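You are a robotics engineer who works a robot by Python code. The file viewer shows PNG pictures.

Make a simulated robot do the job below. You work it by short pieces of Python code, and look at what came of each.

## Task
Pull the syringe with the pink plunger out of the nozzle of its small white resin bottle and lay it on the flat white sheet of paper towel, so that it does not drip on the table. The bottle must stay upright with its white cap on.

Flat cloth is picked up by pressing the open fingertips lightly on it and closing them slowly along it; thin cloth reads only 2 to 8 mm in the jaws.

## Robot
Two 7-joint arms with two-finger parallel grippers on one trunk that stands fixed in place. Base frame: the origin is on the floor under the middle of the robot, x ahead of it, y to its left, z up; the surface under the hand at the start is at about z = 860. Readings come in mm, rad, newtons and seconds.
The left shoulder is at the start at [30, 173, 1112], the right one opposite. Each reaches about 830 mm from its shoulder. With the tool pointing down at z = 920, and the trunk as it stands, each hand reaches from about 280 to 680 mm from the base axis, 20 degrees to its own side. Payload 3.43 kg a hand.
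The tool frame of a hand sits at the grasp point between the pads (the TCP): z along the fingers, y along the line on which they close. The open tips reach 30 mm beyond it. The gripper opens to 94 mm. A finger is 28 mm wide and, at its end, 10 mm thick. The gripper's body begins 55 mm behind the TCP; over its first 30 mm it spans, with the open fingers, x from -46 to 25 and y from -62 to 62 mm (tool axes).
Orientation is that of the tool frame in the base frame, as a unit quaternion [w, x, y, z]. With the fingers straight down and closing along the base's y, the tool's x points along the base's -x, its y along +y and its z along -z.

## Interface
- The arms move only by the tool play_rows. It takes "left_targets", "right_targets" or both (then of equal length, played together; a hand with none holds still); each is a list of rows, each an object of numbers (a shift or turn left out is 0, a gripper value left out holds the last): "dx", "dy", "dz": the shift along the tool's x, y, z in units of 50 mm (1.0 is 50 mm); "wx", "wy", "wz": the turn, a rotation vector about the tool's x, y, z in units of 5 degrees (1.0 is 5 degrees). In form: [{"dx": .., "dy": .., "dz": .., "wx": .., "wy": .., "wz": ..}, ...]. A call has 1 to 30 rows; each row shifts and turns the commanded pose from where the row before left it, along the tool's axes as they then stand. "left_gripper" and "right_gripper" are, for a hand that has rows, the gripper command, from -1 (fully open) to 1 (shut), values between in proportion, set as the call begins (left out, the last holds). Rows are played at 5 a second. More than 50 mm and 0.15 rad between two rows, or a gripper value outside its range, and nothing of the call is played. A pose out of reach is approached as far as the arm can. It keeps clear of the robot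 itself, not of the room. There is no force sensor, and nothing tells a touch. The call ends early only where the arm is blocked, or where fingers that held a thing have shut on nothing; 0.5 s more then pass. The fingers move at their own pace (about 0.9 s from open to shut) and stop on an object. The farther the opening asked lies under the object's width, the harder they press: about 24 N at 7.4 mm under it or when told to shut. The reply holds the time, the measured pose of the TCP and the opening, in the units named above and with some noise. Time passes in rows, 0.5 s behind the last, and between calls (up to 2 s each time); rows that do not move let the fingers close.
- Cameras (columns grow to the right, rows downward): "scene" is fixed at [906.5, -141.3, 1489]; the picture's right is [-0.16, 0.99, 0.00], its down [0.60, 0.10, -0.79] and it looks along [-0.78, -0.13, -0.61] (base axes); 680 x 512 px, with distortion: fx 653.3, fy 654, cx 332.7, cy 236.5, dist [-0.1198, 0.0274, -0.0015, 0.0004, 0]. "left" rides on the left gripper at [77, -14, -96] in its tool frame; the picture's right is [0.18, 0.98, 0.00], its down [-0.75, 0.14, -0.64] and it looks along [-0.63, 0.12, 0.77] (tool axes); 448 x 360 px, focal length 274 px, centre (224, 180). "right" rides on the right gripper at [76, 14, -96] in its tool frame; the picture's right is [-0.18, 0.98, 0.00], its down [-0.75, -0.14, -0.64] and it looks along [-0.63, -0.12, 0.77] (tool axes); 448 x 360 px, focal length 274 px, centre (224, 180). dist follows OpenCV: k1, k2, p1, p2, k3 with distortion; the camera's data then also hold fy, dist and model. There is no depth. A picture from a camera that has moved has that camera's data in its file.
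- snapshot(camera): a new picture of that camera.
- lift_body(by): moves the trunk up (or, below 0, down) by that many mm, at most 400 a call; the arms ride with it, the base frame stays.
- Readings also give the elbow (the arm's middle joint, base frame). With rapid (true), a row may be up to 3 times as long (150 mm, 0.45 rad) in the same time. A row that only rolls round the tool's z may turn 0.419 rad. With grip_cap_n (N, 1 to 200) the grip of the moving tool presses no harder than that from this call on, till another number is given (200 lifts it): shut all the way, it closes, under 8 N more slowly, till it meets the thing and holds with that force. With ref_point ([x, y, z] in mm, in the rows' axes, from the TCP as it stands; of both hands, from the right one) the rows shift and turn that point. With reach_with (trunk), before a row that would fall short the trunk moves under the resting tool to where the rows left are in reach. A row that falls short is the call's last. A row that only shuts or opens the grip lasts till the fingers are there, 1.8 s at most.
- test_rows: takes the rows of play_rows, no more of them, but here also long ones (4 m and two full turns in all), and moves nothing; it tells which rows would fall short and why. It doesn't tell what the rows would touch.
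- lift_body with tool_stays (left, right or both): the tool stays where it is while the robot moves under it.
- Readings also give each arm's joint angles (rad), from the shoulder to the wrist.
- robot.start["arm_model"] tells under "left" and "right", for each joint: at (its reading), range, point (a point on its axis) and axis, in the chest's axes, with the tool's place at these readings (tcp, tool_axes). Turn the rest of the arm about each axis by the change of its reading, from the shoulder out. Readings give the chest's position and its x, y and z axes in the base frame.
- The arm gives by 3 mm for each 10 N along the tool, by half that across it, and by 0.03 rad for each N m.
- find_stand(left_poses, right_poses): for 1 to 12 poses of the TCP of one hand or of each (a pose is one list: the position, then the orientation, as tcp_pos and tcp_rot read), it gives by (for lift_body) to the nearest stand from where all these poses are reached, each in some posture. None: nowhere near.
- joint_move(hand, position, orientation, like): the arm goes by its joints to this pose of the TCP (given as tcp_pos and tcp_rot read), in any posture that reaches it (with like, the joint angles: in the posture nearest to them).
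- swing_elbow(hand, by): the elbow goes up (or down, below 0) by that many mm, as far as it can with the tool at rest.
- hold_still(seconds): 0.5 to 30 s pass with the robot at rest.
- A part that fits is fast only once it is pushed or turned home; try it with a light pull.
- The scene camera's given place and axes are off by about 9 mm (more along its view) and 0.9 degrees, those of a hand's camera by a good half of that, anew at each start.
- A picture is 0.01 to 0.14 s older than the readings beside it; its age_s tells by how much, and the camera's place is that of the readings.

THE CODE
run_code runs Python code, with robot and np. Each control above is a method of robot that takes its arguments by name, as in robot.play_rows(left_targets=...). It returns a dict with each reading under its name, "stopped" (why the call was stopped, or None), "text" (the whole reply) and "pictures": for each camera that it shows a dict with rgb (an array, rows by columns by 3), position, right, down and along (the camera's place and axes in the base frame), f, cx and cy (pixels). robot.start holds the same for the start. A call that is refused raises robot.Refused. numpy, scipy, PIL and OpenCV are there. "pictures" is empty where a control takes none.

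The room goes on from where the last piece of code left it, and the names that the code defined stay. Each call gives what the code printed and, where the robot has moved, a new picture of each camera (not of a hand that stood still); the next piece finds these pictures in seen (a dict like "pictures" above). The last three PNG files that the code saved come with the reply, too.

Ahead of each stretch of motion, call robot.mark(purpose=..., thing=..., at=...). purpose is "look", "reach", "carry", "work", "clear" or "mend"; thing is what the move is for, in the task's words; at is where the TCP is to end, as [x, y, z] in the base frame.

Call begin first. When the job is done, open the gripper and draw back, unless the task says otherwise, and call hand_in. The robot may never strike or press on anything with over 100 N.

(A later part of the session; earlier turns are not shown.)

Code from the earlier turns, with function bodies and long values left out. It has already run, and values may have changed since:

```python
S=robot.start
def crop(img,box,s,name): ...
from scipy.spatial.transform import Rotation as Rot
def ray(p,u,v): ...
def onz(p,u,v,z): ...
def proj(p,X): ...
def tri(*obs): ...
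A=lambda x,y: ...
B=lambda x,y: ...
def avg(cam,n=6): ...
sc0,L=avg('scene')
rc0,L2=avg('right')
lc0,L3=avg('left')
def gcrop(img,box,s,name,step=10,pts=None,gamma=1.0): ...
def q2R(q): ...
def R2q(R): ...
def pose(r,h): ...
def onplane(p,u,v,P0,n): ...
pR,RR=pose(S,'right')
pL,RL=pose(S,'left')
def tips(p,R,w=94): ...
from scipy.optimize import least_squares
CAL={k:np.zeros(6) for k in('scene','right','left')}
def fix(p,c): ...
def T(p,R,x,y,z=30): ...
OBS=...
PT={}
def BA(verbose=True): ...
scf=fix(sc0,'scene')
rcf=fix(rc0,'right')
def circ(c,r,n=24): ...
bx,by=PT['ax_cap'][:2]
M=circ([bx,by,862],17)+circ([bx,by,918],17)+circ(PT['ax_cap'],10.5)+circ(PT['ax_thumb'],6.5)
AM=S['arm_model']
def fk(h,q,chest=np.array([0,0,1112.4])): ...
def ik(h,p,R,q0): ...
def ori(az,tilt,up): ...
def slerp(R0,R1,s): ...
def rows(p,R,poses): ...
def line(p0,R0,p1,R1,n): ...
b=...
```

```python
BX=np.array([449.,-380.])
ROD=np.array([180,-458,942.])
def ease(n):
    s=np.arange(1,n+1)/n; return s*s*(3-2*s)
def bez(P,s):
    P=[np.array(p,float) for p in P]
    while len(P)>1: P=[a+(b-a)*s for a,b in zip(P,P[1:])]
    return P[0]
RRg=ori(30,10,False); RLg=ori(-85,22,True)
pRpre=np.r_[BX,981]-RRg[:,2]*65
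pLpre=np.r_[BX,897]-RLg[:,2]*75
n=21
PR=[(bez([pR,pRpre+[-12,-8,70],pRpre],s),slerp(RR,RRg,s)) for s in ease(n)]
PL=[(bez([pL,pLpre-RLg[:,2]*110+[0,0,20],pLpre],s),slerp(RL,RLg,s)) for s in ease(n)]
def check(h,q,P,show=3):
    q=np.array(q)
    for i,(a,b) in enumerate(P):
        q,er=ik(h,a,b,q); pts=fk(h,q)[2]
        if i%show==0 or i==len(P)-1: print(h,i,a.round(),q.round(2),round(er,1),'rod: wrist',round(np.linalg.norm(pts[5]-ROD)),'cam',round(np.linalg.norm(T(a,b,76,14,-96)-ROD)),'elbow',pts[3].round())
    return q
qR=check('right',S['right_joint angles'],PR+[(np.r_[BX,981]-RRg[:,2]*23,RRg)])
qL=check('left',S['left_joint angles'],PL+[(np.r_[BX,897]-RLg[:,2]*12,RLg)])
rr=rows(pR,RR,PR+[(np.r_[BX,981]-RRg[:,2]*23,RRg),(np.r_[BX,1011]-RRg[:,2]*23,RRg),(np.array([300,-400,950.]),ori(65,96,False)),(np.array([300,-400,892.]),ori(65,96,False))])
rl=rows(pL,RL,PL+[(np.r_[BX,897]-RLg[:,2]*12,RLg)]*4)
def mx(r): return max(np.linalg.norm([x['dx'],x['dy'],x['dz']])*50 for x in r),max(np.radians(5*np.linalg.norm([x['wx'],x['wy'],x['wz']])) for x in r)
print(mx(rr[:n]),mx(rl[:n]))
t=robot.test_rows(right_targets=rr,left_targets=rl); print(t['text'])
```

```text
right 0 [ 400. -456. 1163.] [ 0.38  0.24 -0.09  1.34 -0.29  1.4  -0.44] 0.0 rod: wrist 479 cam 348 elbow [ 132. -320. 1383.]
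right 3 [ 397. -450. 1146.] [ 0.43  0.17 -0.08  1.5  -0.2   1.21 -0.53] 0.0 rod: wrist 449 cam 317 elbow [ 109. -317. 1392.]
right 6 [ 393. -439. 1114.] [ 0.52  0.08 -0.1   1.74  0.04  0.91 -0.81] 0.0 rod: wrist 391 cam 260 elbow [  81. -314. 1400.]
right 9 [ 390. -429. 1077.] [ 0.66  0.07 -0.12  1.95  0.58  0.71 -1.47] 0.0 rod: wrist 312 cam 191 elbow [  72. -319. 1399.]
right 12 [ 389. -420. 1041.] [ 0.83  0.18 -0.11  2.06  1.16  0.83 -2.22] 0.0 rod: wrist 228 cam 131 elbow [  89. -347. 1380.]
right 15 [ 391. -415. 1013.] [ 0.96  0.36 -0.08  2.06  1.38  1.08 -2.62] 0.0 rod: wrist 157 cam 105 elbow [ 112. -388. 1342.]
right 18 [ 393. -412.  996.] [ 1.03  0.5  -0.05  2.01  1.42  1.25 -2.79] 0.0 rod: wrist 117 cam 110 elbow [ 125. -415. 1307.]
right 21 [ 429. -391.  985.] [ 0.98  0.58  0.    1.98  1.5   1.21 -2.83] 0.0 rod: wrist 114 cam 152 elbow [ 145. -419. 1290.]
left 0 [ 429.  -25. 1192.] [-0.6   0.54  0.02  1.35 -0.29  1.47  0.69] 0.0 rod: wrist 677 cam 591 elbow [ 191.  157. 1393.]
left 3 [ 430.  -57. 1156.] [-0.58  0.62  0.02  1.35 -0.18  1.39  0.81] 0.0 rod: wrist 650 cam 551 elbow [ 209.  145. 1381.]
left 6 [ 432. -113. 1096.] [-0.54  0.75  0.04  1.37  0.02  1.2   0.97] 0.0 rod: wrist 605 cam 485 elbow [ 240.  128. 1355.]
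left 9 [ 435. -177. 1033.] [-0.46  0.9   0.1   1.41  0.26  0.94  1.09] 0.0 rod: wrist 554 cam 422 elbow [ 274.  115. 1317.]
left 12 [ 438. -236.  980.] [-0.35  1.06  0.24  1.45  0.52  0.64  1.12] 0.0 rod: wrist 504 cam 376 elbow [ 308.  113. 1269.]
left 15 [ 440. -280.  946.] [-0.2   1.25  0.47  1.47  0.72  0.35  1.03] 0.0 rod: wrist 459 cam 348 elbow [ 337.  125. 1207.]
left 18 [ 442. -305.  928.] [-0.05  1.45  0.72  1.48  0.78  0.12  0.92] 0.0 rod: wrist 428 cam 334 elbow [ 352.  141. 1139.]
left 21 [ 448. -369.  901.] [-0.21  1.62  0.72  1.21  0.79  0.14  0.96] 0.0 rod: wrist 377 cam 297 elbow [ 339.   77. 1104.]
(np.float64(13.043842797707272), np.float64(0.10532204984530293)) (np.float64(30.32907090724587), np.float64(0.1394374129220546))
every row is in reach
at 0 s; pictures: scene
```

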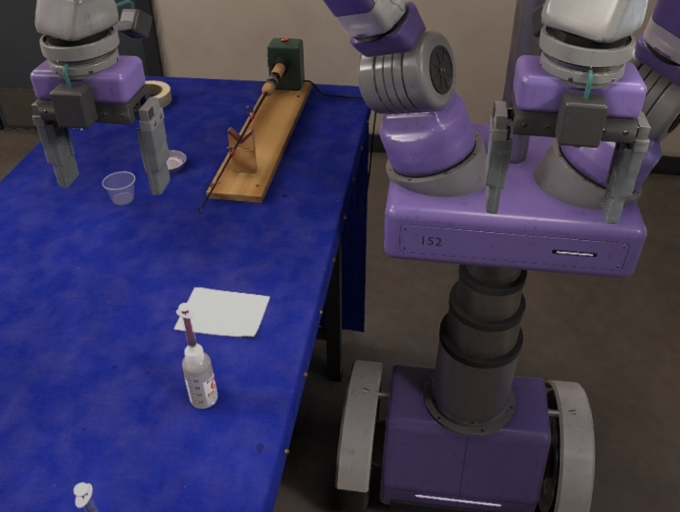

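```python
g=lambda w:1-2*w/94
robot.mark(purpose='reach',thing='syringe with the pink plunger and its resin bottle',at=pRpre.round(1).tolist())
r1=robot.play_rows(right_targets=rows(pR,RR,PR),left_targets=rows(pL,RL,PL),right_gripper=g(40),left_gripper=g(70))
print(r1['text']); print(pRpre,R2q(RRg),pLpre,R2q(RLg))
```

```text
time: 4.6
left_tcp_pos: [443.8, -310.4, 925.8]
left_tcp_rot: [0.38, 0.61, -0.56, 0.413]
left_width: 69.8
left_joint angles: [-0.017, 1.499, 0.782, 1.478, 0.84, 0.072, 0.833]
left_elbow: [351.7, 146.1, 1122.1]
right_tcp_pos: [394.8, -411.9, 992.0]
right_tcp_rot: [0.619, -0.199, 0.741, 0.166]
right_width: 40.2
right_joint angles: [1.025, 0.534, -0.058, 1.991, 1.429, 1.283, -2.815]
right_elbow: [128.8, -422.1, 1298.3]
left joints allow a turn about the tool's z of: [5.934, -2.618]
right joints allow a turn about the tool's z of: [5.76, -0.175]
trunk travel left (down, up): [-229.0, 181.0]
chest position: [0.6, -0.3, 1112.7]
chest axes: [[1.0, 0.0, -0.0001], [0.0, 1.0, 0.0001], [0.0001, -0.0001, 1.0]]
[ 393.564 -412.006  992.287] [np.float64(0.6208851530148456), np.float64(-0.19826689127414612), np.float64(0.739942111693848), np.float64(0.16636567534280192)] [ 442.939 -310.726  925.095] [np.float64(0.37778524975300576), np.float64(0.6112306136089112), np.float64(-0.5600896657636437), np.float64(0.412280254634033)]
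at 5 s; pictures: scene, right, left
```

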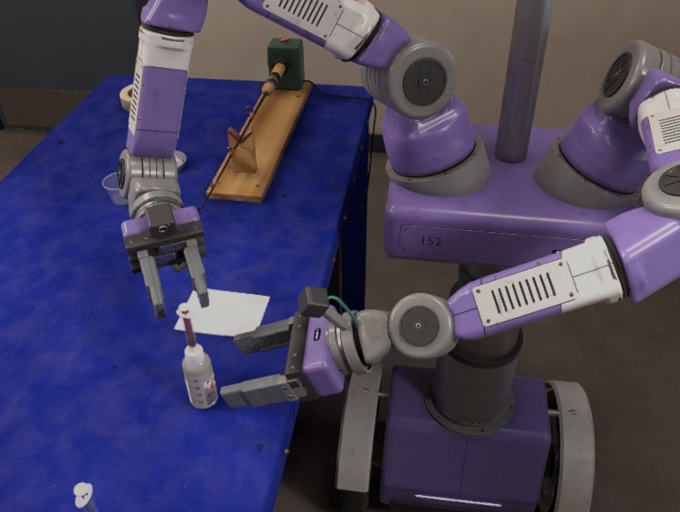

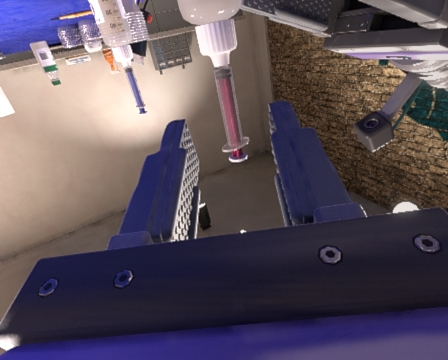

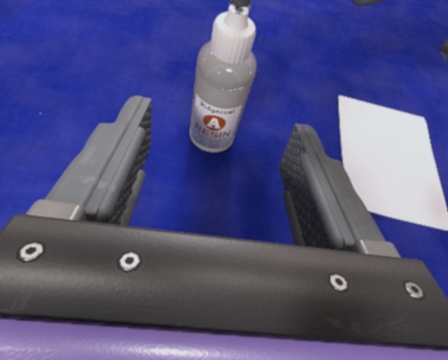

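```python
sc1,_=avg('scene'); rc1,_=avg('right'); lc1,_=avg('left')
def tool_from_cam(pic,pic0,p0,R0):
    M=lambda p:np.stack([p['right'],p['down'],p['along']],1)
    D=M(pic)@np.linalg.inv(M(pic0)); U,_,Vt=np.linalg.svd(D); D=U@Vt
    return pic['position']+D@(p0-pic0['position']),D@R0
pR1,RR1=pose(r1,'right'); pL1,RL1=pose(r1,'left')
print(tool_from_cam(rc1,rc0,pR,RR)[0],tool_from_cam(lc1,lc0,pL,RL)[0])
axp=[PT[k] for k in PT if k.startswith('ax')]
gcrop(rc1['rgb'],(150,0,310,180),6,'a.png',pts=proj(fix(rc1,'right'),axp+tips(pR1,RR1,40)))
gcrop(lc1['rgb'],(120,0,320,180),6,'b.png',pts=proj(fix(lc1,'left'),axp+tips(pL1,RL1,70)+circ([bx,by,860],17)))
gcrop(sc1['rgb'],(140,270,280,420),7,'c.png',pts=proj(fix(sc1,'scene'),axp+tips(pL1,RL1,70)+tips(pR1,RR1,40)),gamma=.8)
```

```text
[ 394.345 -411.436  992.149] [ 444.132 -310.845  923.932]
at 5 s; pictures: a.png, b.png, c.png
```

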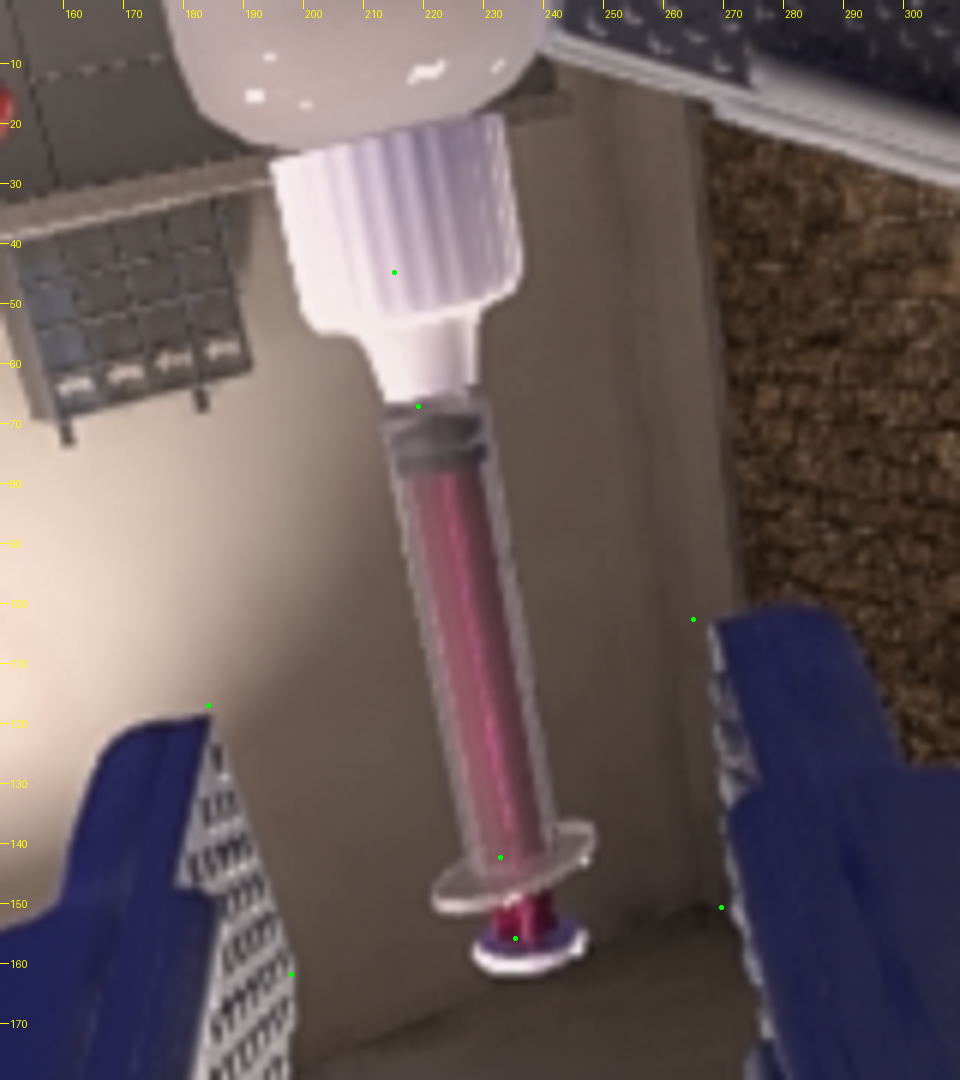

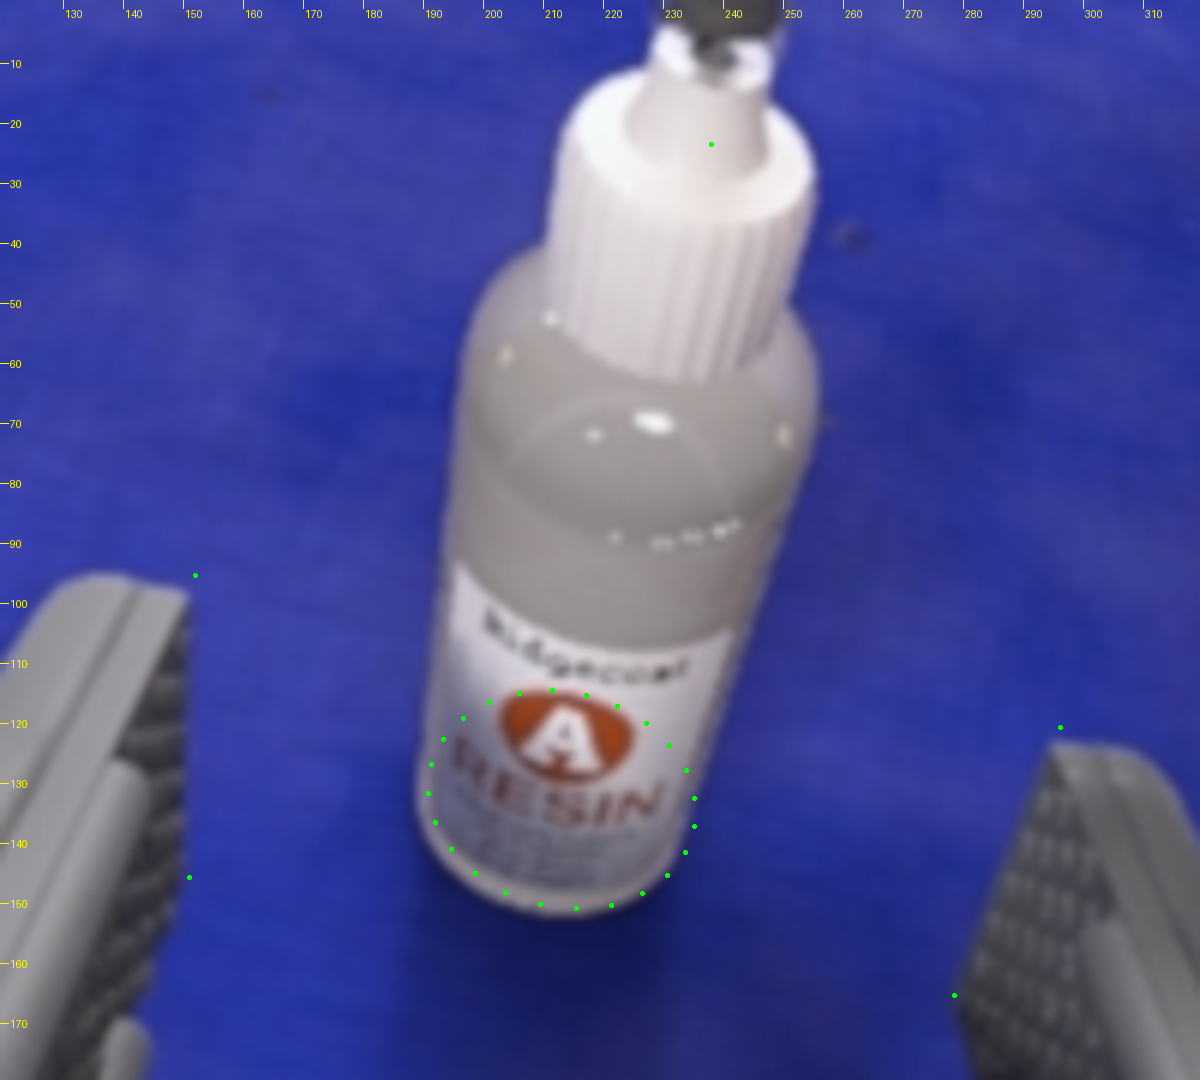

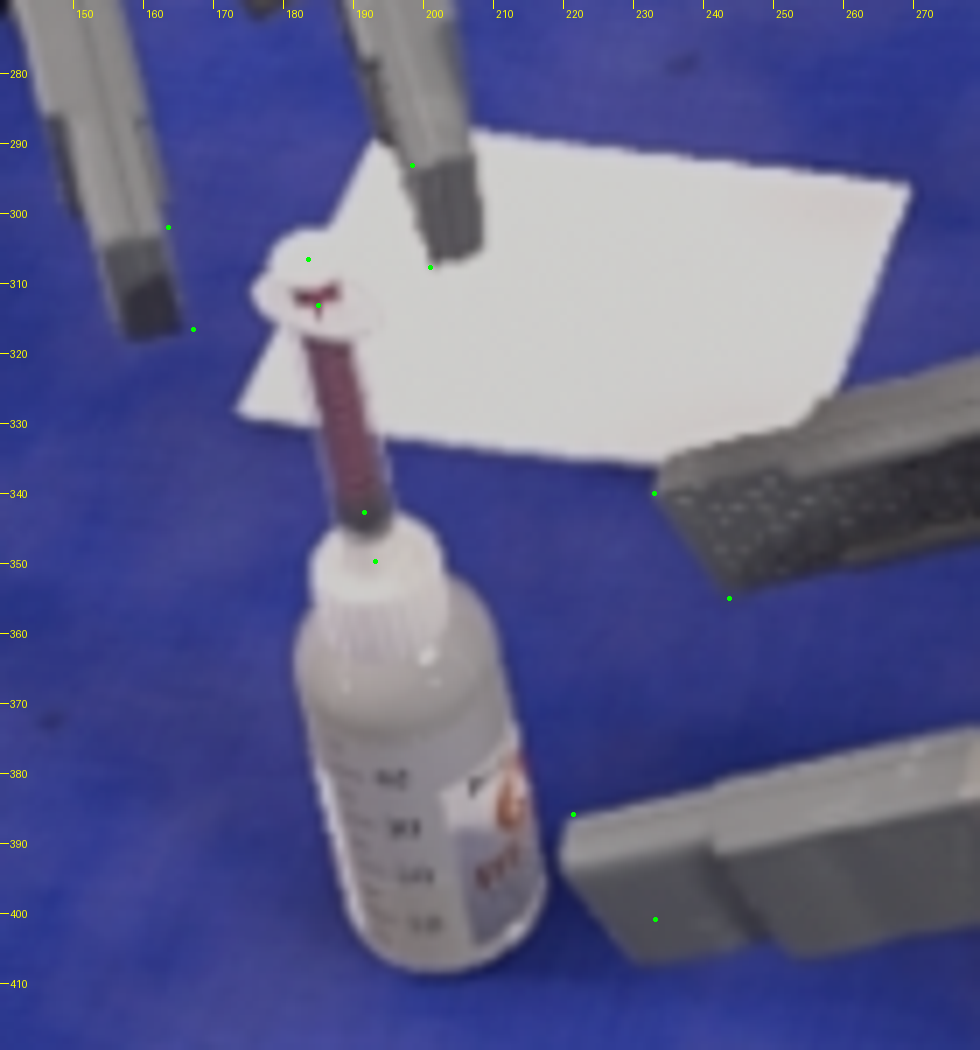

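```python
def near(cam,pic,uv,cands,s=1.2):
    P=proj(fix(pic,cam),cands); i=np.argmin(np.linalg.norm(P-uv,axis=1)); return (cam,pic,uv,cands[i],s)
OBS+=[('right',rc1,(237.8,157.5),'ax_thumb',.8),('right',rc1,(235.2,144.2),'ax_flange',.8),('right',rc1,(222.5,73),'ax_piston',1.2),('right',rc1,(218.8,51.5),'ax_cap',1.2),('right',rc1,(221.3,65),'ax_nozzle',1),
 ('left',lc1,(235.2,23.8),'ax_cap',1.2),('left',lc1,(238.2,9.2),'ax_nozzle',1.5),('left',lc1,(211.2,133.7),'ax_base',1.5),('scene',sc0,(203.3,397),'ax_base',1),
 ('left',lc1,(338.5,95),'tw_a',1.2),('scene',sc0,(173.3,328.5),'tw_a',.8),('left',lc1,(425,118),'tw_b',1.2),('scene',sc0,(194,286.8),'tw_b',.8)]
for uv in[(184.7,118.7),(267.5,103.2)]: OBS.append(near('right',rc1,uv,tips(pR1,RR1,40.2)))
for uv in[(151,98.5),(294.8,123.3)]: OBS.append(near('left',lc1,uv,tips(pL1,RL1,70)))
for uv in[(162.8,303.5),(165.6,317),(198.5,293.5),(201.4,307.2),(233.4,339.2),(243.8,354.2),(220.9,386.6)]: OBS.append(near('scene',sc1,uv,tips(pL1,RL1,70)+tips(pR1,RR1,40.2),1))
BA()
for k in('ax_nozzle','ax_flange'): print(k,'in right tool',RR1.T@(PT[k]-pR1))
print('bottle in left tool',RL1.T@(np.r_[PT['ax_cap'][:2],897]-pL1))
scf=fix(sc0,'scene')
TW=np.array([onz(scf,*A(*q)[1:],861) for q in [(267,103),(720,158),(628,400),(143,353)]]);print(TW,TW.mean(0))
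```

```text
cost 39.45240593770647 sd xy z [0.39  0.386 1.482]
scene [  2.269   0.843 -20.174] [-0.242 -0.246  0.795]
right [-5.319  1.317  3.51 ] [-0.223  0.531  0.647]
left [1.859 1.704 4.61 ] [0.021 0.031 0.126]
ax_base [ 450.448 -379.712  861.554]
ax_cap [ 450.448 -379.712  948.388]
ax_flange [ 450.448 -379.712 1006.181]
ax_nozzle [ 450.448 -379.712  955.804]
ax_piston [ 450.448 -379.712  960.43 ]
ax_thumb [ 450.448 -379.712 1016.138]
stain [ 509.307 -294.614  860.913]
tw_a [ 343.652 -457.627  860.606]
tw_b [ 255.602 -457.169  859.355]
[[-0.4, 0.4], [0.1, -0.3], [-0.8, -0.0], [1.3, 0.8], [-0.0, -0.1], [-0.5, 0.1], [1.2, 0.1], [1.2, 0.9], [-0.6, 0.4], [-0.6, 1.7], [0.4, 0.7], [0.3, 2.3], [-1.7, -0.1], [-1.8, 1.8], [-0.7, -0.2], [1.7, -0.1], [0.6, -0.0], [1.0, 0.9], [0.1, -1.3], [0.1, 0.1], [0.1, -0.6], [0.1, 0.3], [0.6, -0.2], [-0.6, 0.3], [-0.6, -0.5], [-0.4, -0.5], [-0.4, -0.6], [-0.7, -1.3], [-0.8, -1.1], [0.9, -0.8], [1.0, -1.3], [0.6, -0.2], [0.7, 0.2], [0.3, -0.2], [0.1, 0.4], [-0.1, 0.0], [0.0, -0.1], [0.5, -0.4], [-1.4, 0.3], [0.6, -1.0], [-0.2, -1.1], [0.1, -1.2], [0.8, -0.1], [-0.5, -0.1], [-0.9, 0.9], [-0.8, 1.2], [-0.5, 1.2], [-0.0, -0.3]]
ax_nozzle in right tool [24.17   0.01  69.705]
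ax_flange in right tool [-25.402  -0.007  60.734]
bottle in left tool [-0.955 -0.79  75.341]
[[ 257.144 -456.421  861.   ]
 [ 259.937 -341.704  861.   ]
 [ 340.361 -343.959  861.   ]
 [ 343.134 -457.753  861.   ]] [ 300.144 -399.959  861.   ]
at 5 s; pictures: none, as the robot has not moved
```

```python
BX=PT['ax_cap'][:2].copy()
pRg=np.r_[BX,981]-RRg[:,2]*22.5
pLg=np.r_[BX+[.3,0],897]-RLg[:,2]*14
pR1m=np.array([394.5,-411.6,992.1]); pL1m=np.array([443.9,-310.6,925.2])
n=7
PR=[(pR1m+(pRg-pR1m)*s,RRg) for s in ease(n)]
PL=[(pL1m+(pLg-pL1m)*s,RLg) for s in ease(n)]
robot.mark(purpose='reach',thing='syringe with the pink plunger and its resin bottle',at=pRg.round(1).tolist())
r2=robot.play_rows(right_targets=rows(pR1m,RRg,PR),left_targets=rows(pL1m,RLg,PL))
print(r2['stopped'],r2['left_tcp_pos'],r2['right_tcp_pos'],pLg,pRg)
if r2['stopped'] is None and np.linalg.norm(np.array(r2['left_tcp_pos'])-pLg)<3:
    robot.mark(purpose='reach',thing='small white resin bottle',at=pLg.round(1).tolist())
    r3=robot.play_rows(left_targets=[{}],left_gripper=1,grip_cap_n=14)
    print(r3['text'])
```

```text
None [447.5, -367.3, 903.4] [432.1, -390.0, 985.2] [ 449.617 -366.781  902.244] [ 431.259 -390.791  984.907]
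time: 8.3
left_tcp_pos: [448.0, -367.8, 903.1]
left_tcp_rot: [0.379, 0.61, -0.56, 0.412]
left_width: 33.5
left_joint angles: [-0.206, 1.602, 0.703, 1.216, 0.862, 0.154, 0.895]
left_elbow: [342.9, 78.2, 1109.1]
right_tcp_pos: [431.9, -390.2, 985.1]
right_tcp_rot: [0.619, -0.199, 0.741, 0.165]
right_width: 40.2
right_joint angles: [0.956, 0.574, -0.014, 1.977, 1.51, 1.203, -2.834]
right_elbow: [146.7, -415.9, 1291.2]
left joints allow a turn about the tool's z of: [5.585, -2.443]
trunk travel left (down, up): [-229.0, 181.0]
chest position: [0.5, -0.2, 1112.7]
chest axes: [[1.0, 0.0, 0.0], [0.0, 1.0, 0.0], [0.0, 0.0, 1.0]]
at 8 s; pictures: scene, right, left
```

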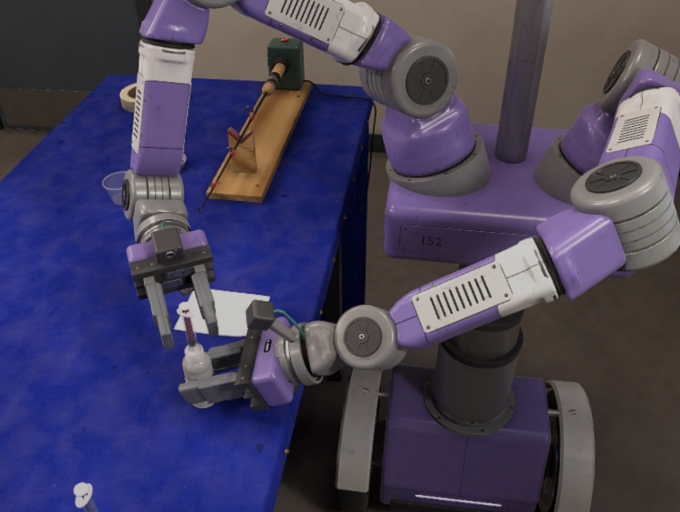

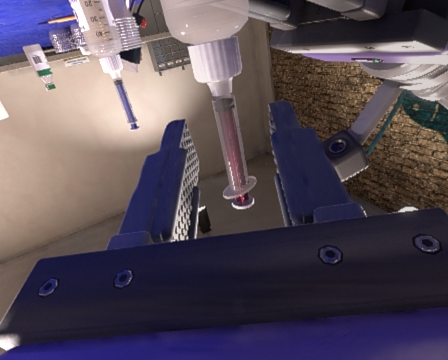

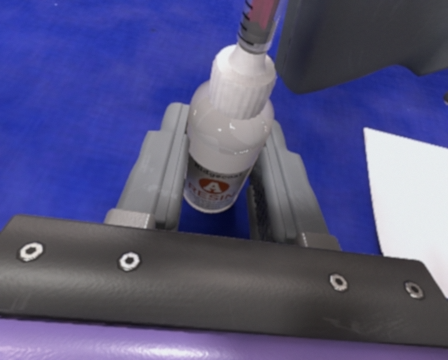

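```python
sc2,_=avg('scene',4); rc2,_=avg('right',4); lc2,_=avg('left',4)
pR2,RR2=pose(r3,'right'); pL2,RL2=pose(r3,'left')
axp=[PT[k] for k in PT if k.startswith('ax')]
gcrop(rc2['rgb'],(140,20,320,220),5,'a.png',pts=proj(fix(rc2,'right'),axp+tips(pR2,RR2,40)))
gcrop(lc2['rgb'],(160,0,400,220),5,'b.png',pts=proj(fix(lc2,'left'),axp+tips(pR2,RR2,40)+tips(pR2,RR2,60)),gamma=.7)
gcrop(sc2['rgb'],(140,270,280,420),7,'c.png',pts=proj(fix(sc2,'scene'),axp+tips(pR2,RR2,40)),gamma=.8)
```

```text
at 8 s; pictures: a.png, b.png, c.png
```

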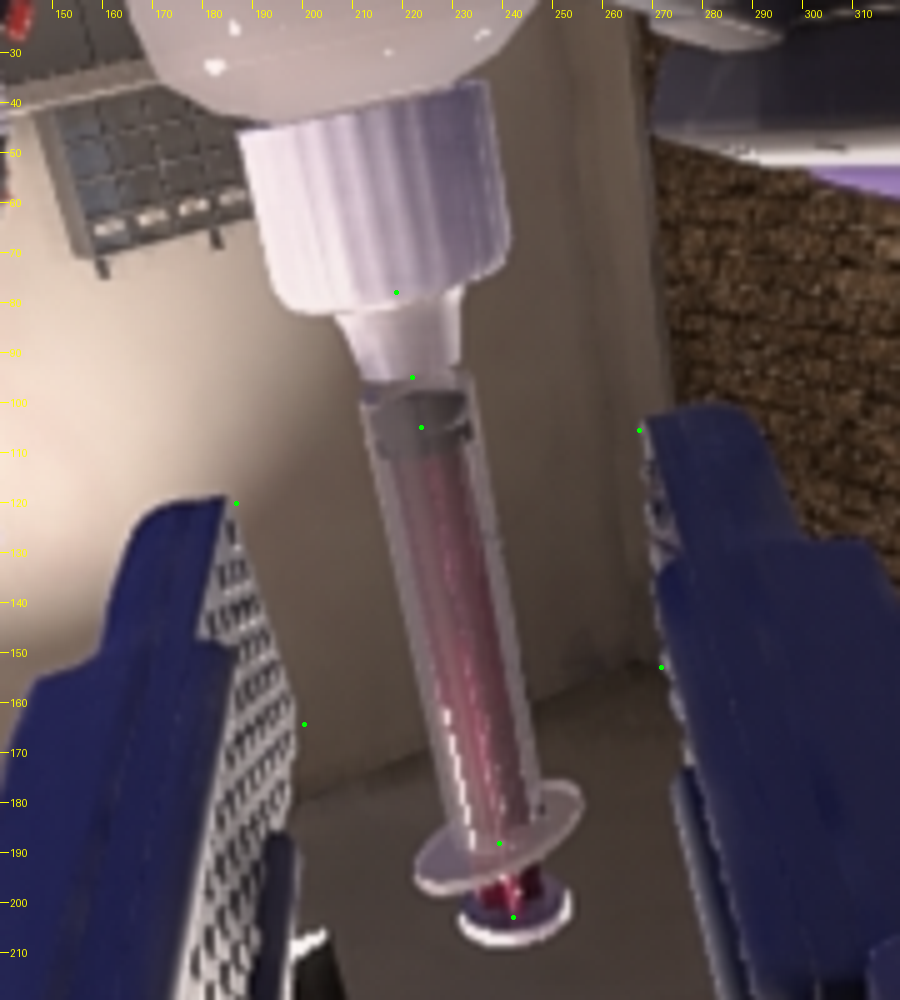

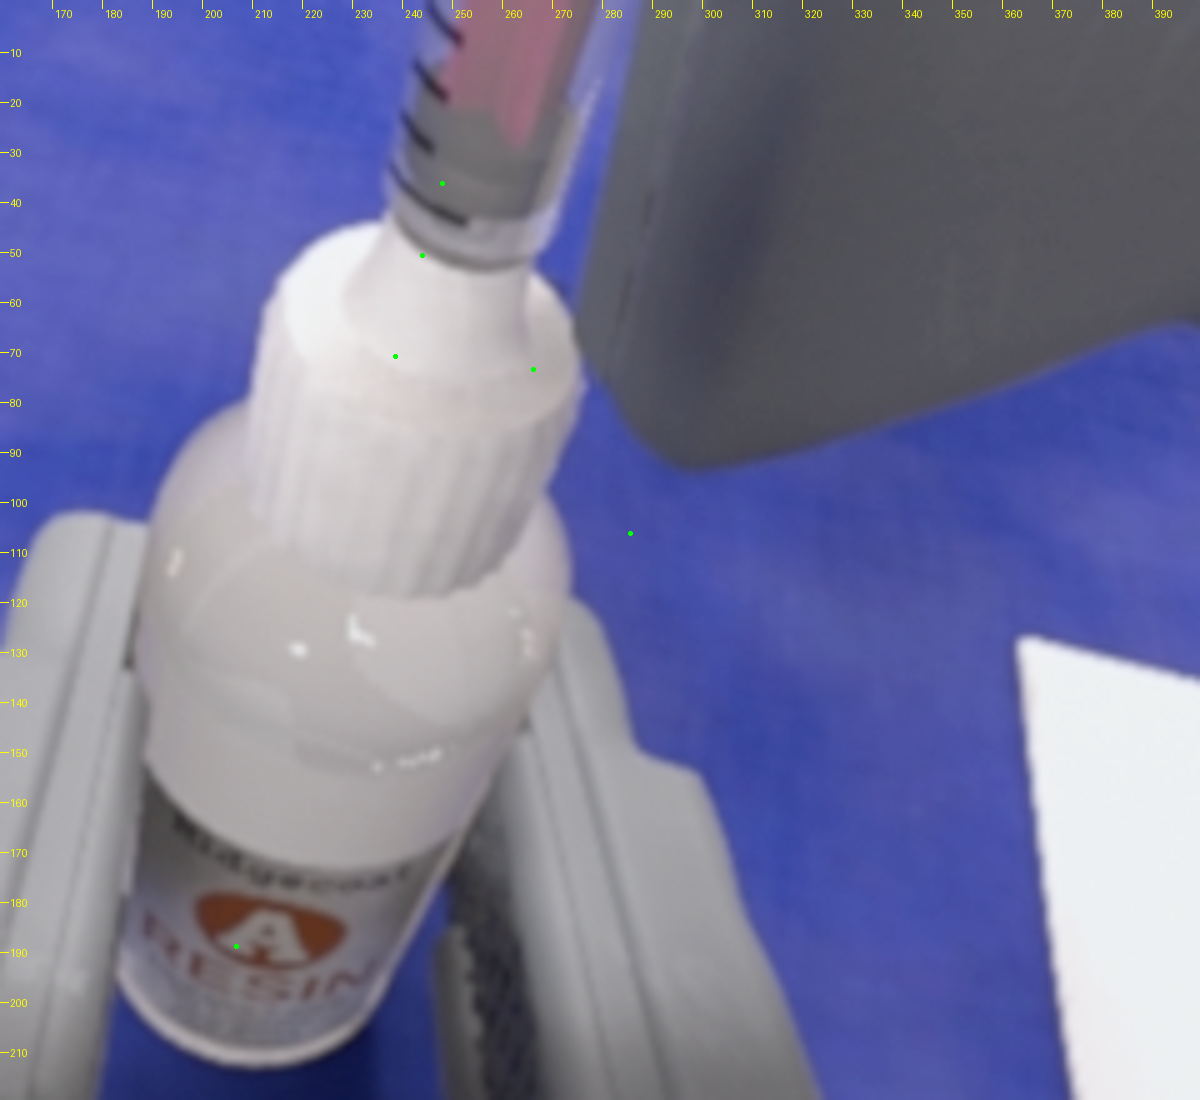

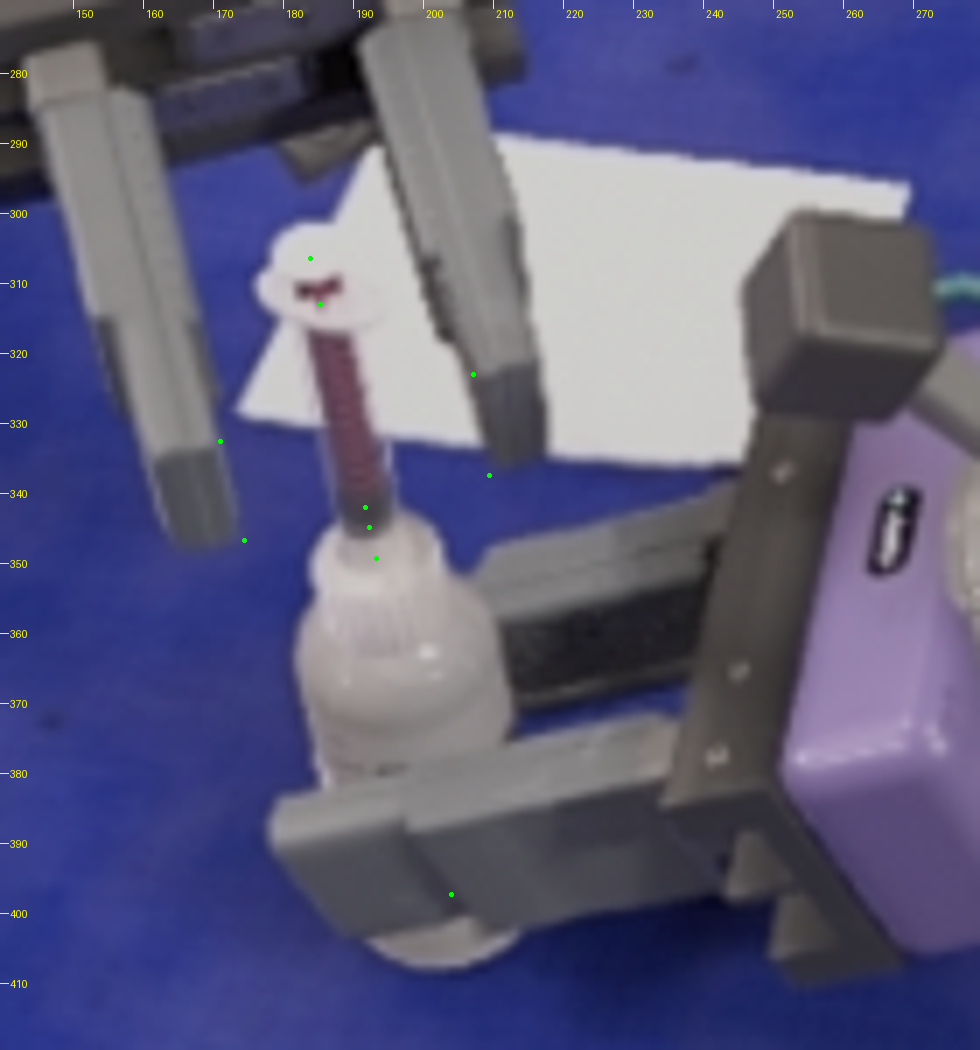

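```python
robot.mark(purpose='reach',thing='syringe with the pink plunger',at=pRg.round(1).tolist())
r4=robot.play_rows(right_targets=[{}],right_gripper=1,grip_cap_n=20)
print(r4['stopped'],r4['right_width'],r4['right_tcp_pos'],r4['left_tcp_pos'])
if 5<r4['right_width']<13:
    pUp=pRg+[0,0,28]
    robot.mark(purpose='work',thing='syringe with the pink plunger',at=pUp.round(1).tolist())
    r5=robot.play_rows(right_targets=rows(pRg,RRg,[(pRg+[0,0,z],RRg) for z in(1.5,4,7,10,14,19,24,28)]))
    print(r5['text'])
```

```text
None 9.4 [432.0, -390.3, 985.2] [448.0, -367.9, 903.1]
time: 12.0
left_tcp_pos: [448.0, -367.9, 903.1]
left_tcp_rot: [0.38, 0.61, -0.561, 0.412]
left_width: 33.4
left_joint angles: [-0.206, 1.602, 0.703, 1.216, 0.862, 0.154, 0.895]
left_elbow: [342.9, 78.2, 1109.1]
right_tcp_pos: [431.2, -390.3, 1014.1]
right_tcp_rot: [0.619, -0.2, 0.741, 0.166]
right_width: 9.4
right_joint angles: [0.944, 0.499, -0.01, 1.997, 1.499, 1.199, -2.775]
right_elbow: [137.2, -407.5, 1313.1]
right joints allow a turn about the tool's z of: [5.76, -0.175]
trunk travel left (down, up): [-229.0, 181.0]
chest position: [0.6, -0.2, 1112.7]
chest axes: [[1.0, 0.0, -0.0001], [0.0, 1.0, 0.0], [0.0001, 0.0, 1.0]]
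at 12 s; pictures: scene, right
```

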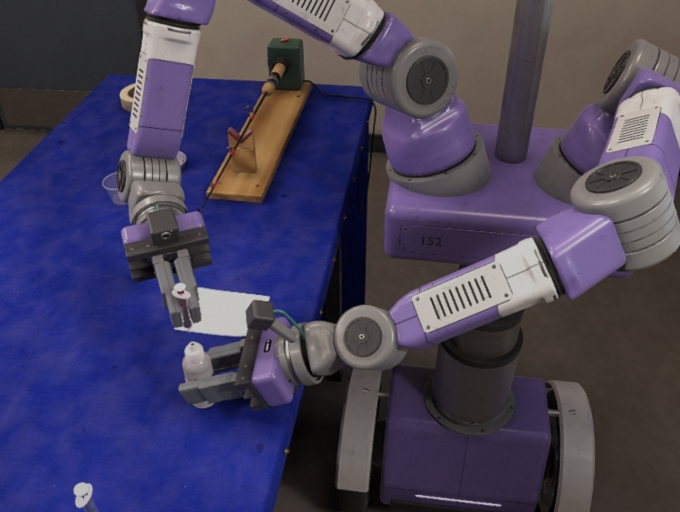

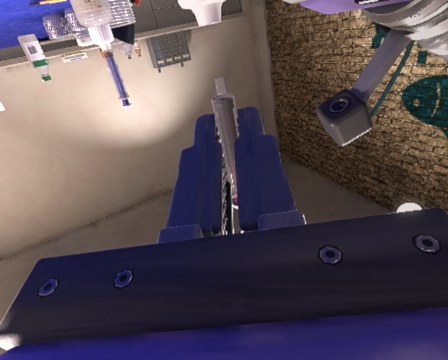

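```python
sc3,rc3=seen['scene'],seen['right']
pR3,RR3=pose(r5,'right')
mp=[np.array([448.8,-379.7,z+29]) for z in(948,956.5,1006.2,1016.1)]
gcrop(rc3['rgb'],(170,0,290,220),5,'a.png',pts=proj(fix(rc3,'right'),mp),gamma=.7)
gcrop(sc3['rgb'],(150,260,240,380),8,'b.png',pts=proj(fix(sc3,'scene'),mp+tips(pR3,RR3,9.4)),gamma=.8)
SY=[RR3.T@(m-pR3) for m in mp]; print(SY)
Rp=ori(70,96,False)
mid=(SY[0]+SY[3])/2
pp=np.array([300.,-400,0])-Rp@mid
low=min((Rp@np.array([x,0,30]))[2] for x in(-14,14))
pp[2]=863-low
print(pp,[pp+Rp@s for s in SY])
n=18
PC=[]
for s in ease(n):
    R=slerp(RRg,Rp,s)
    c=bez([pR3+RRg@mid,[395,-388,1015],[300,-400,975],pp+Rp@mid+[0,0,14]],s)
    PC.append((c-R@mid,R))
check('right',r5['right_joint angles'],PC,2)
for a,b in PC[::2]: print('tip',(a+b@SY[0]).round(),'thumb',(a+b@SY[3]).round(),'cam',T(a,b,76,14,-96).round())
print(mx(rows(pR3,RRg,PC)))
print(robot.test_rows(right_targets=rows(pR3,RRg,PC+[(pp,Rp)]))['text'])
```

```text
[array([32.839,  0.391, 26.832]), array([24.476,  0.378, 25.315]), array([-24.427,   0.299,  16.449]), array([-34.168,   0.283,  14.683])]
[ 300.833 -398.697  894.299] [array([ 288.336, -431.889,  871.047]), array([ 291.248, -423.928,  871.681]), array([ 308.273, -377.383,  875.387]), array([ 311.664, -368.111,  876.125])]
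right 0 [ 430. -391. 1014.] [ 0.94  0.49 -0.01  2.    1.49  1.2  -2.77] 0.0 rod: wrist 138 cam 152 elbow [ 137. -405. 1313.]
right 2 [ 419. -393. 1016.] [ 0.92  0.43 -0.04  2.    1.4   1.14 -2.73] 0.0 rod: wrist 155 cam 141 elbow [ 130. -395. 1327.]
right 4 [ 399. -396. 1017.] [ 0.88  0.35 -0.09  2.01  1.23  1.05 -2.65] 0.0 rod: wrist 182 cam 126 elbow [ 118. -379. 1348.]
right 6 [ 373. -399. 1012.] [ 0.82  0.26 -0.14  2.03  0.99  0.93 -2.54] 0.0 rod: wrist 211 cam 117 elbow [ 105. -360. 1367.]
right 8 [ 344. -402. 1000.] [ 0.74  0.19 -0.18  2.06  0.71  0.79 -2.4 ] 0.0 rod: wrist 231 cam 116 elbow [  96. -344. 1380.]
right 10 [ 321. -403.  979.] [ 0.62  0.16 -0.22  2.11  0.37  0.64 -2.18] 0.0 rod: wrist 238 cam 116 elbow [  96. -334. 1386.]
right 12 [ 306. -402.  952.] [ 0.45  0.2  -0.32  2.16 -0.01  0.52 -1.89] 0.0 rod: wrist 234 cam 114 elbow [ 112. -328. 1385.]
right 14 [ 301. -400.  927.] [ 0.24  0.29 -0.47  2.19 -0.3   0.45 -1.61] 0.0 rod: wrist 229 cam 110 elbow [ 144. -319. 1379.]
right 16 [ 301. -399.  911.] [ 0.12  0.37 -0.57  2.2  -0.43  0.42 -1.47] 0.0 rod: wrist 228 cam 110 elbow [ 172. -306. 1372.]
right 17 [ 301. -399.  908.] [ 0.1   0.39 -0.58  2.2  -0.44  0.41 -1.45] 0.0 rod: wrist 227 cam 110 elbow [ 176. -304. 1371.]
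tip [ 447. -380.  977.] thumb [ 448. -380. 1045.] cam [ 329. -433.  958.]
tip [ 434. -384.  977.] thumb [ 439. -379. 1045.] cam [ 317. -443.  970.]
tip [ 409. -392.  976.] thumb [ 421. -377. 1041.] cam [ 297. -458.  989.]
tip [ 376. -402.  970.] thumb [ 395. -375. 1030.] cam [ 273. -472. 1011.]
tip [ 342. -413.  959.] thumb [ 366. -373. 1008.] cam [ 254. -481. 1028.]
tip [ 313. -422.  941.] thumb [ 341. -371.  978.] cam [ 245. -481. 1036.]
tip [ 296. -428.  920.] thumb [ 323. -370.  944.] cam [ 247. -474. 1033.]
tip [ 289. -431.  900.] thumb [ 314. -369.  912.] cam [ 256. -464. 1022.]
tip [ 288. -432.  887.] thumb [ 312. -368.  893.] cam [ 264. -457. 1013.]
(np.float64(16.01023832154565), np.float64(0.13495947769107336))
every row is in reach
at 12 s; pictures: scene, a.png, b.png
```

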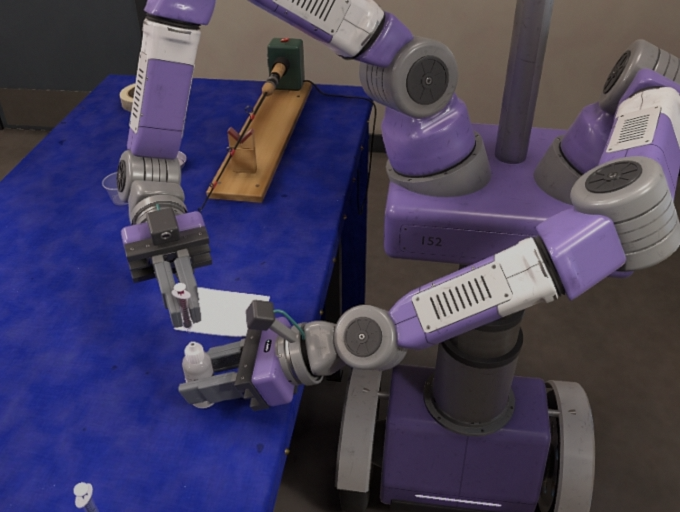

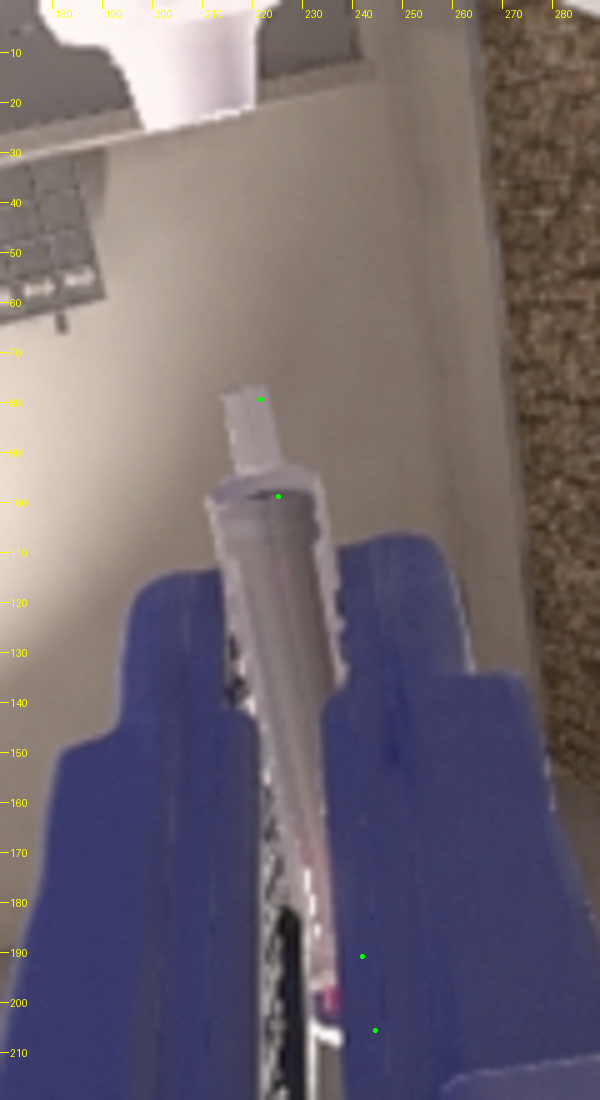

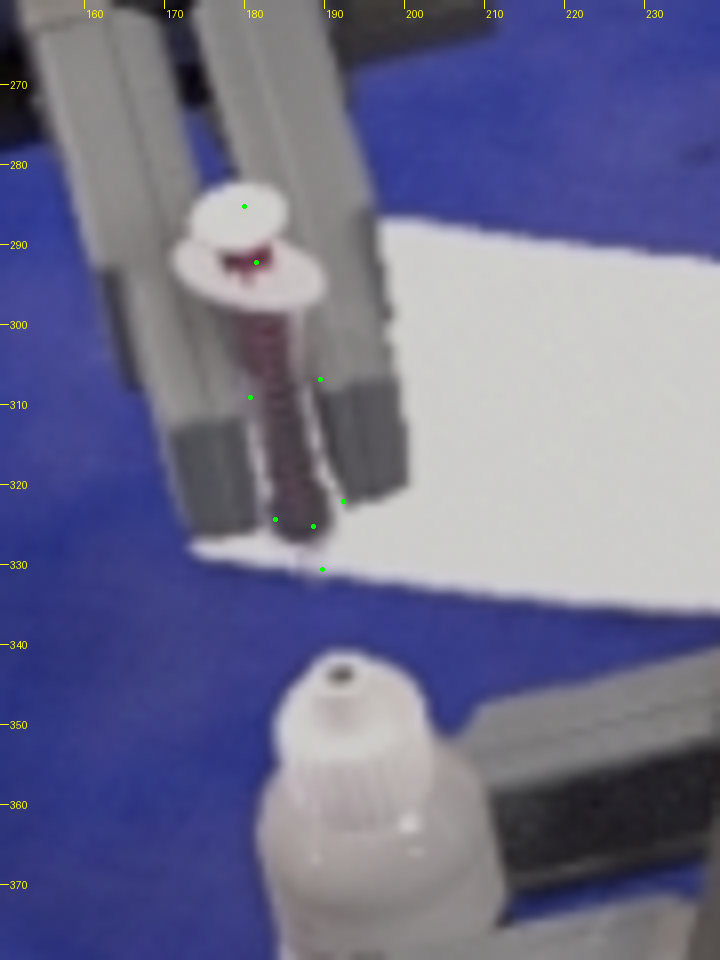

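```python
Rp=ori(70,92.5,False)
pp=np.array([300.,-398,0])-Rp@mid
low=min((Rp@np.array([x,0,30]))[2] for x in(-14,14))
pp[2]=862.3-low
PC=[]
for s in ease(18):
    R=slerp(RRg,Rp,s)
    c=bez([pR3+RRg@mid,[385,-388,1015],[300,-398,975],pp+Rp@mid+[0,0,10]],s)
    PC.append((c-R@mid,R))
# blend the last 10 mm into the end of the arc
PC+= [PC[-1]]*2
for k,dz in zip(range(-5,0),(1,3.5,6.5,8.8,10)): PC[k]=(PC[k][0]-[0,0,dz],PC[k][1])
print([round(a[2],1) for a,b in PC],mx(rows(pR3,RRg,PC)))
robot.mark(purpose='carry',thing='syringe with the pink plunger',at=pp.round(1).tolist())
r6=robot.play_rows(right_targets=rows(pR3,RRg,PC))
print(r6['text'],pp,R2q(Rp))
```

```text
[np.float64(1014.4), np.float64(1015.3), np.float64(1016.3), np.float64(1017.0), np.float64(1016.8), np.float64(1015.2), np.float64(1011.9), np.float64(1006.4), np.float64(998.6), np.float64(988.6), np.float64(976.6), np.float64(963.3), np.float64(949.2), np.float64(935.2), np.float64(922.6), np.float64(911.2), np.float64(901.9), np.float64(896.4), np.float64(894.1), np.float64(892.9)] (np.float64(15.734138589732288), np.float64(0.13050377635172747))
time: 16.4
left_tcp_pos: [448.0, -367.9, 903.1]
left_tcp_rot: [0.379, 0.61, -0.56, 0.412]
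left_width: 33.4
left_joint angles: [-0.206, 1.602, 0.703, 1.216, 0.862, 0.154, 0.895]
left_elbow: [342.9, 78.2, 1109.1]
right_tcp_pos: [301.9, -397.9, 891.7]
right_tcp_rot: [-0.017, -0.575, 0.818, -0.011]
right_width: 9.4
right_joint angles: [0.232, 0.41, -0.49, 2.185, -0.333, 0.377, -1.592]
right_elbow: [177.8, -318.7, 1360.0]
right joints allow a turn about the tool's z of: [5.934, -1.92]
trunk travel left (down, up): [-229.0, 181.0]
chest position: [0.5, -0.1, 1112.7]
chest axes: [[1.0, 0.0, 0.0], [0.0, 1.0, -0.0001], [0.0, 0.0001, 1.0]] [ 300.399 -397.888  892.882] [np.float64(-0.01786970767199003), np.float64(-0.5734399406915923), np.float64(0.818957108285014), np.float64(-0.012512504017531303)]
at 16 s; pictures: scene, right
```

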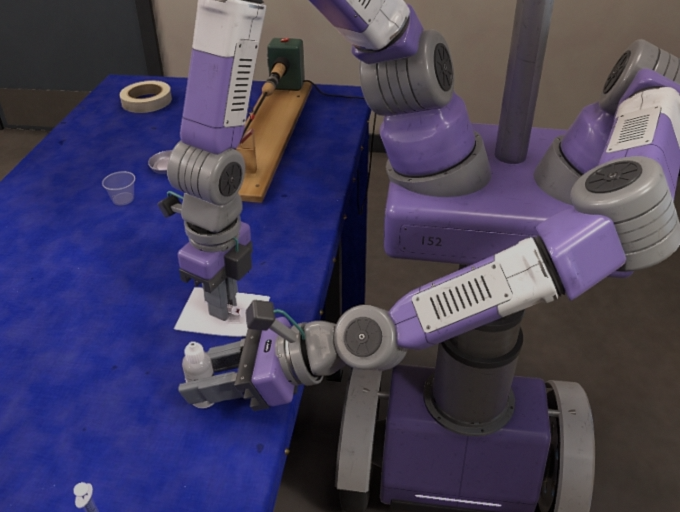

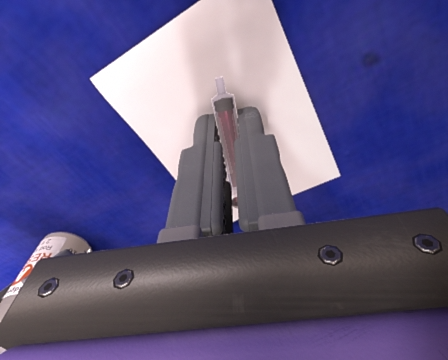

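```python
rc4=fix(seen['right'],'right'); sc4=fix(seen['scene'],'scene')
print(tri((rc4,89.5,78),(scf,173.3,328.5)),tri((rc4,340.5,176),(scf,269.5,295.8)),tri((rc4,370,60),(scf,237,278.5)))
gcrop(seen['scene']['rgb'],(160,260,290,350),8,'a.png')
gcrop(seen['right']['rgb'],(70,0,370,240),4,'b.png',step=20)
```

```text
(array([ 342.212, -457.935,  859.719]), [np.float64(0.4), np.float64(0.4)]) (array([ 258.274, -341.849,  860.056]), [np.float64(0.5), np.float64(0.5)]) (array([ 227.956, -399.007,  859.038]), [np.float64(0.2), np.float64(0.2)])
at 16 s; pictures: a.png, b.png
```

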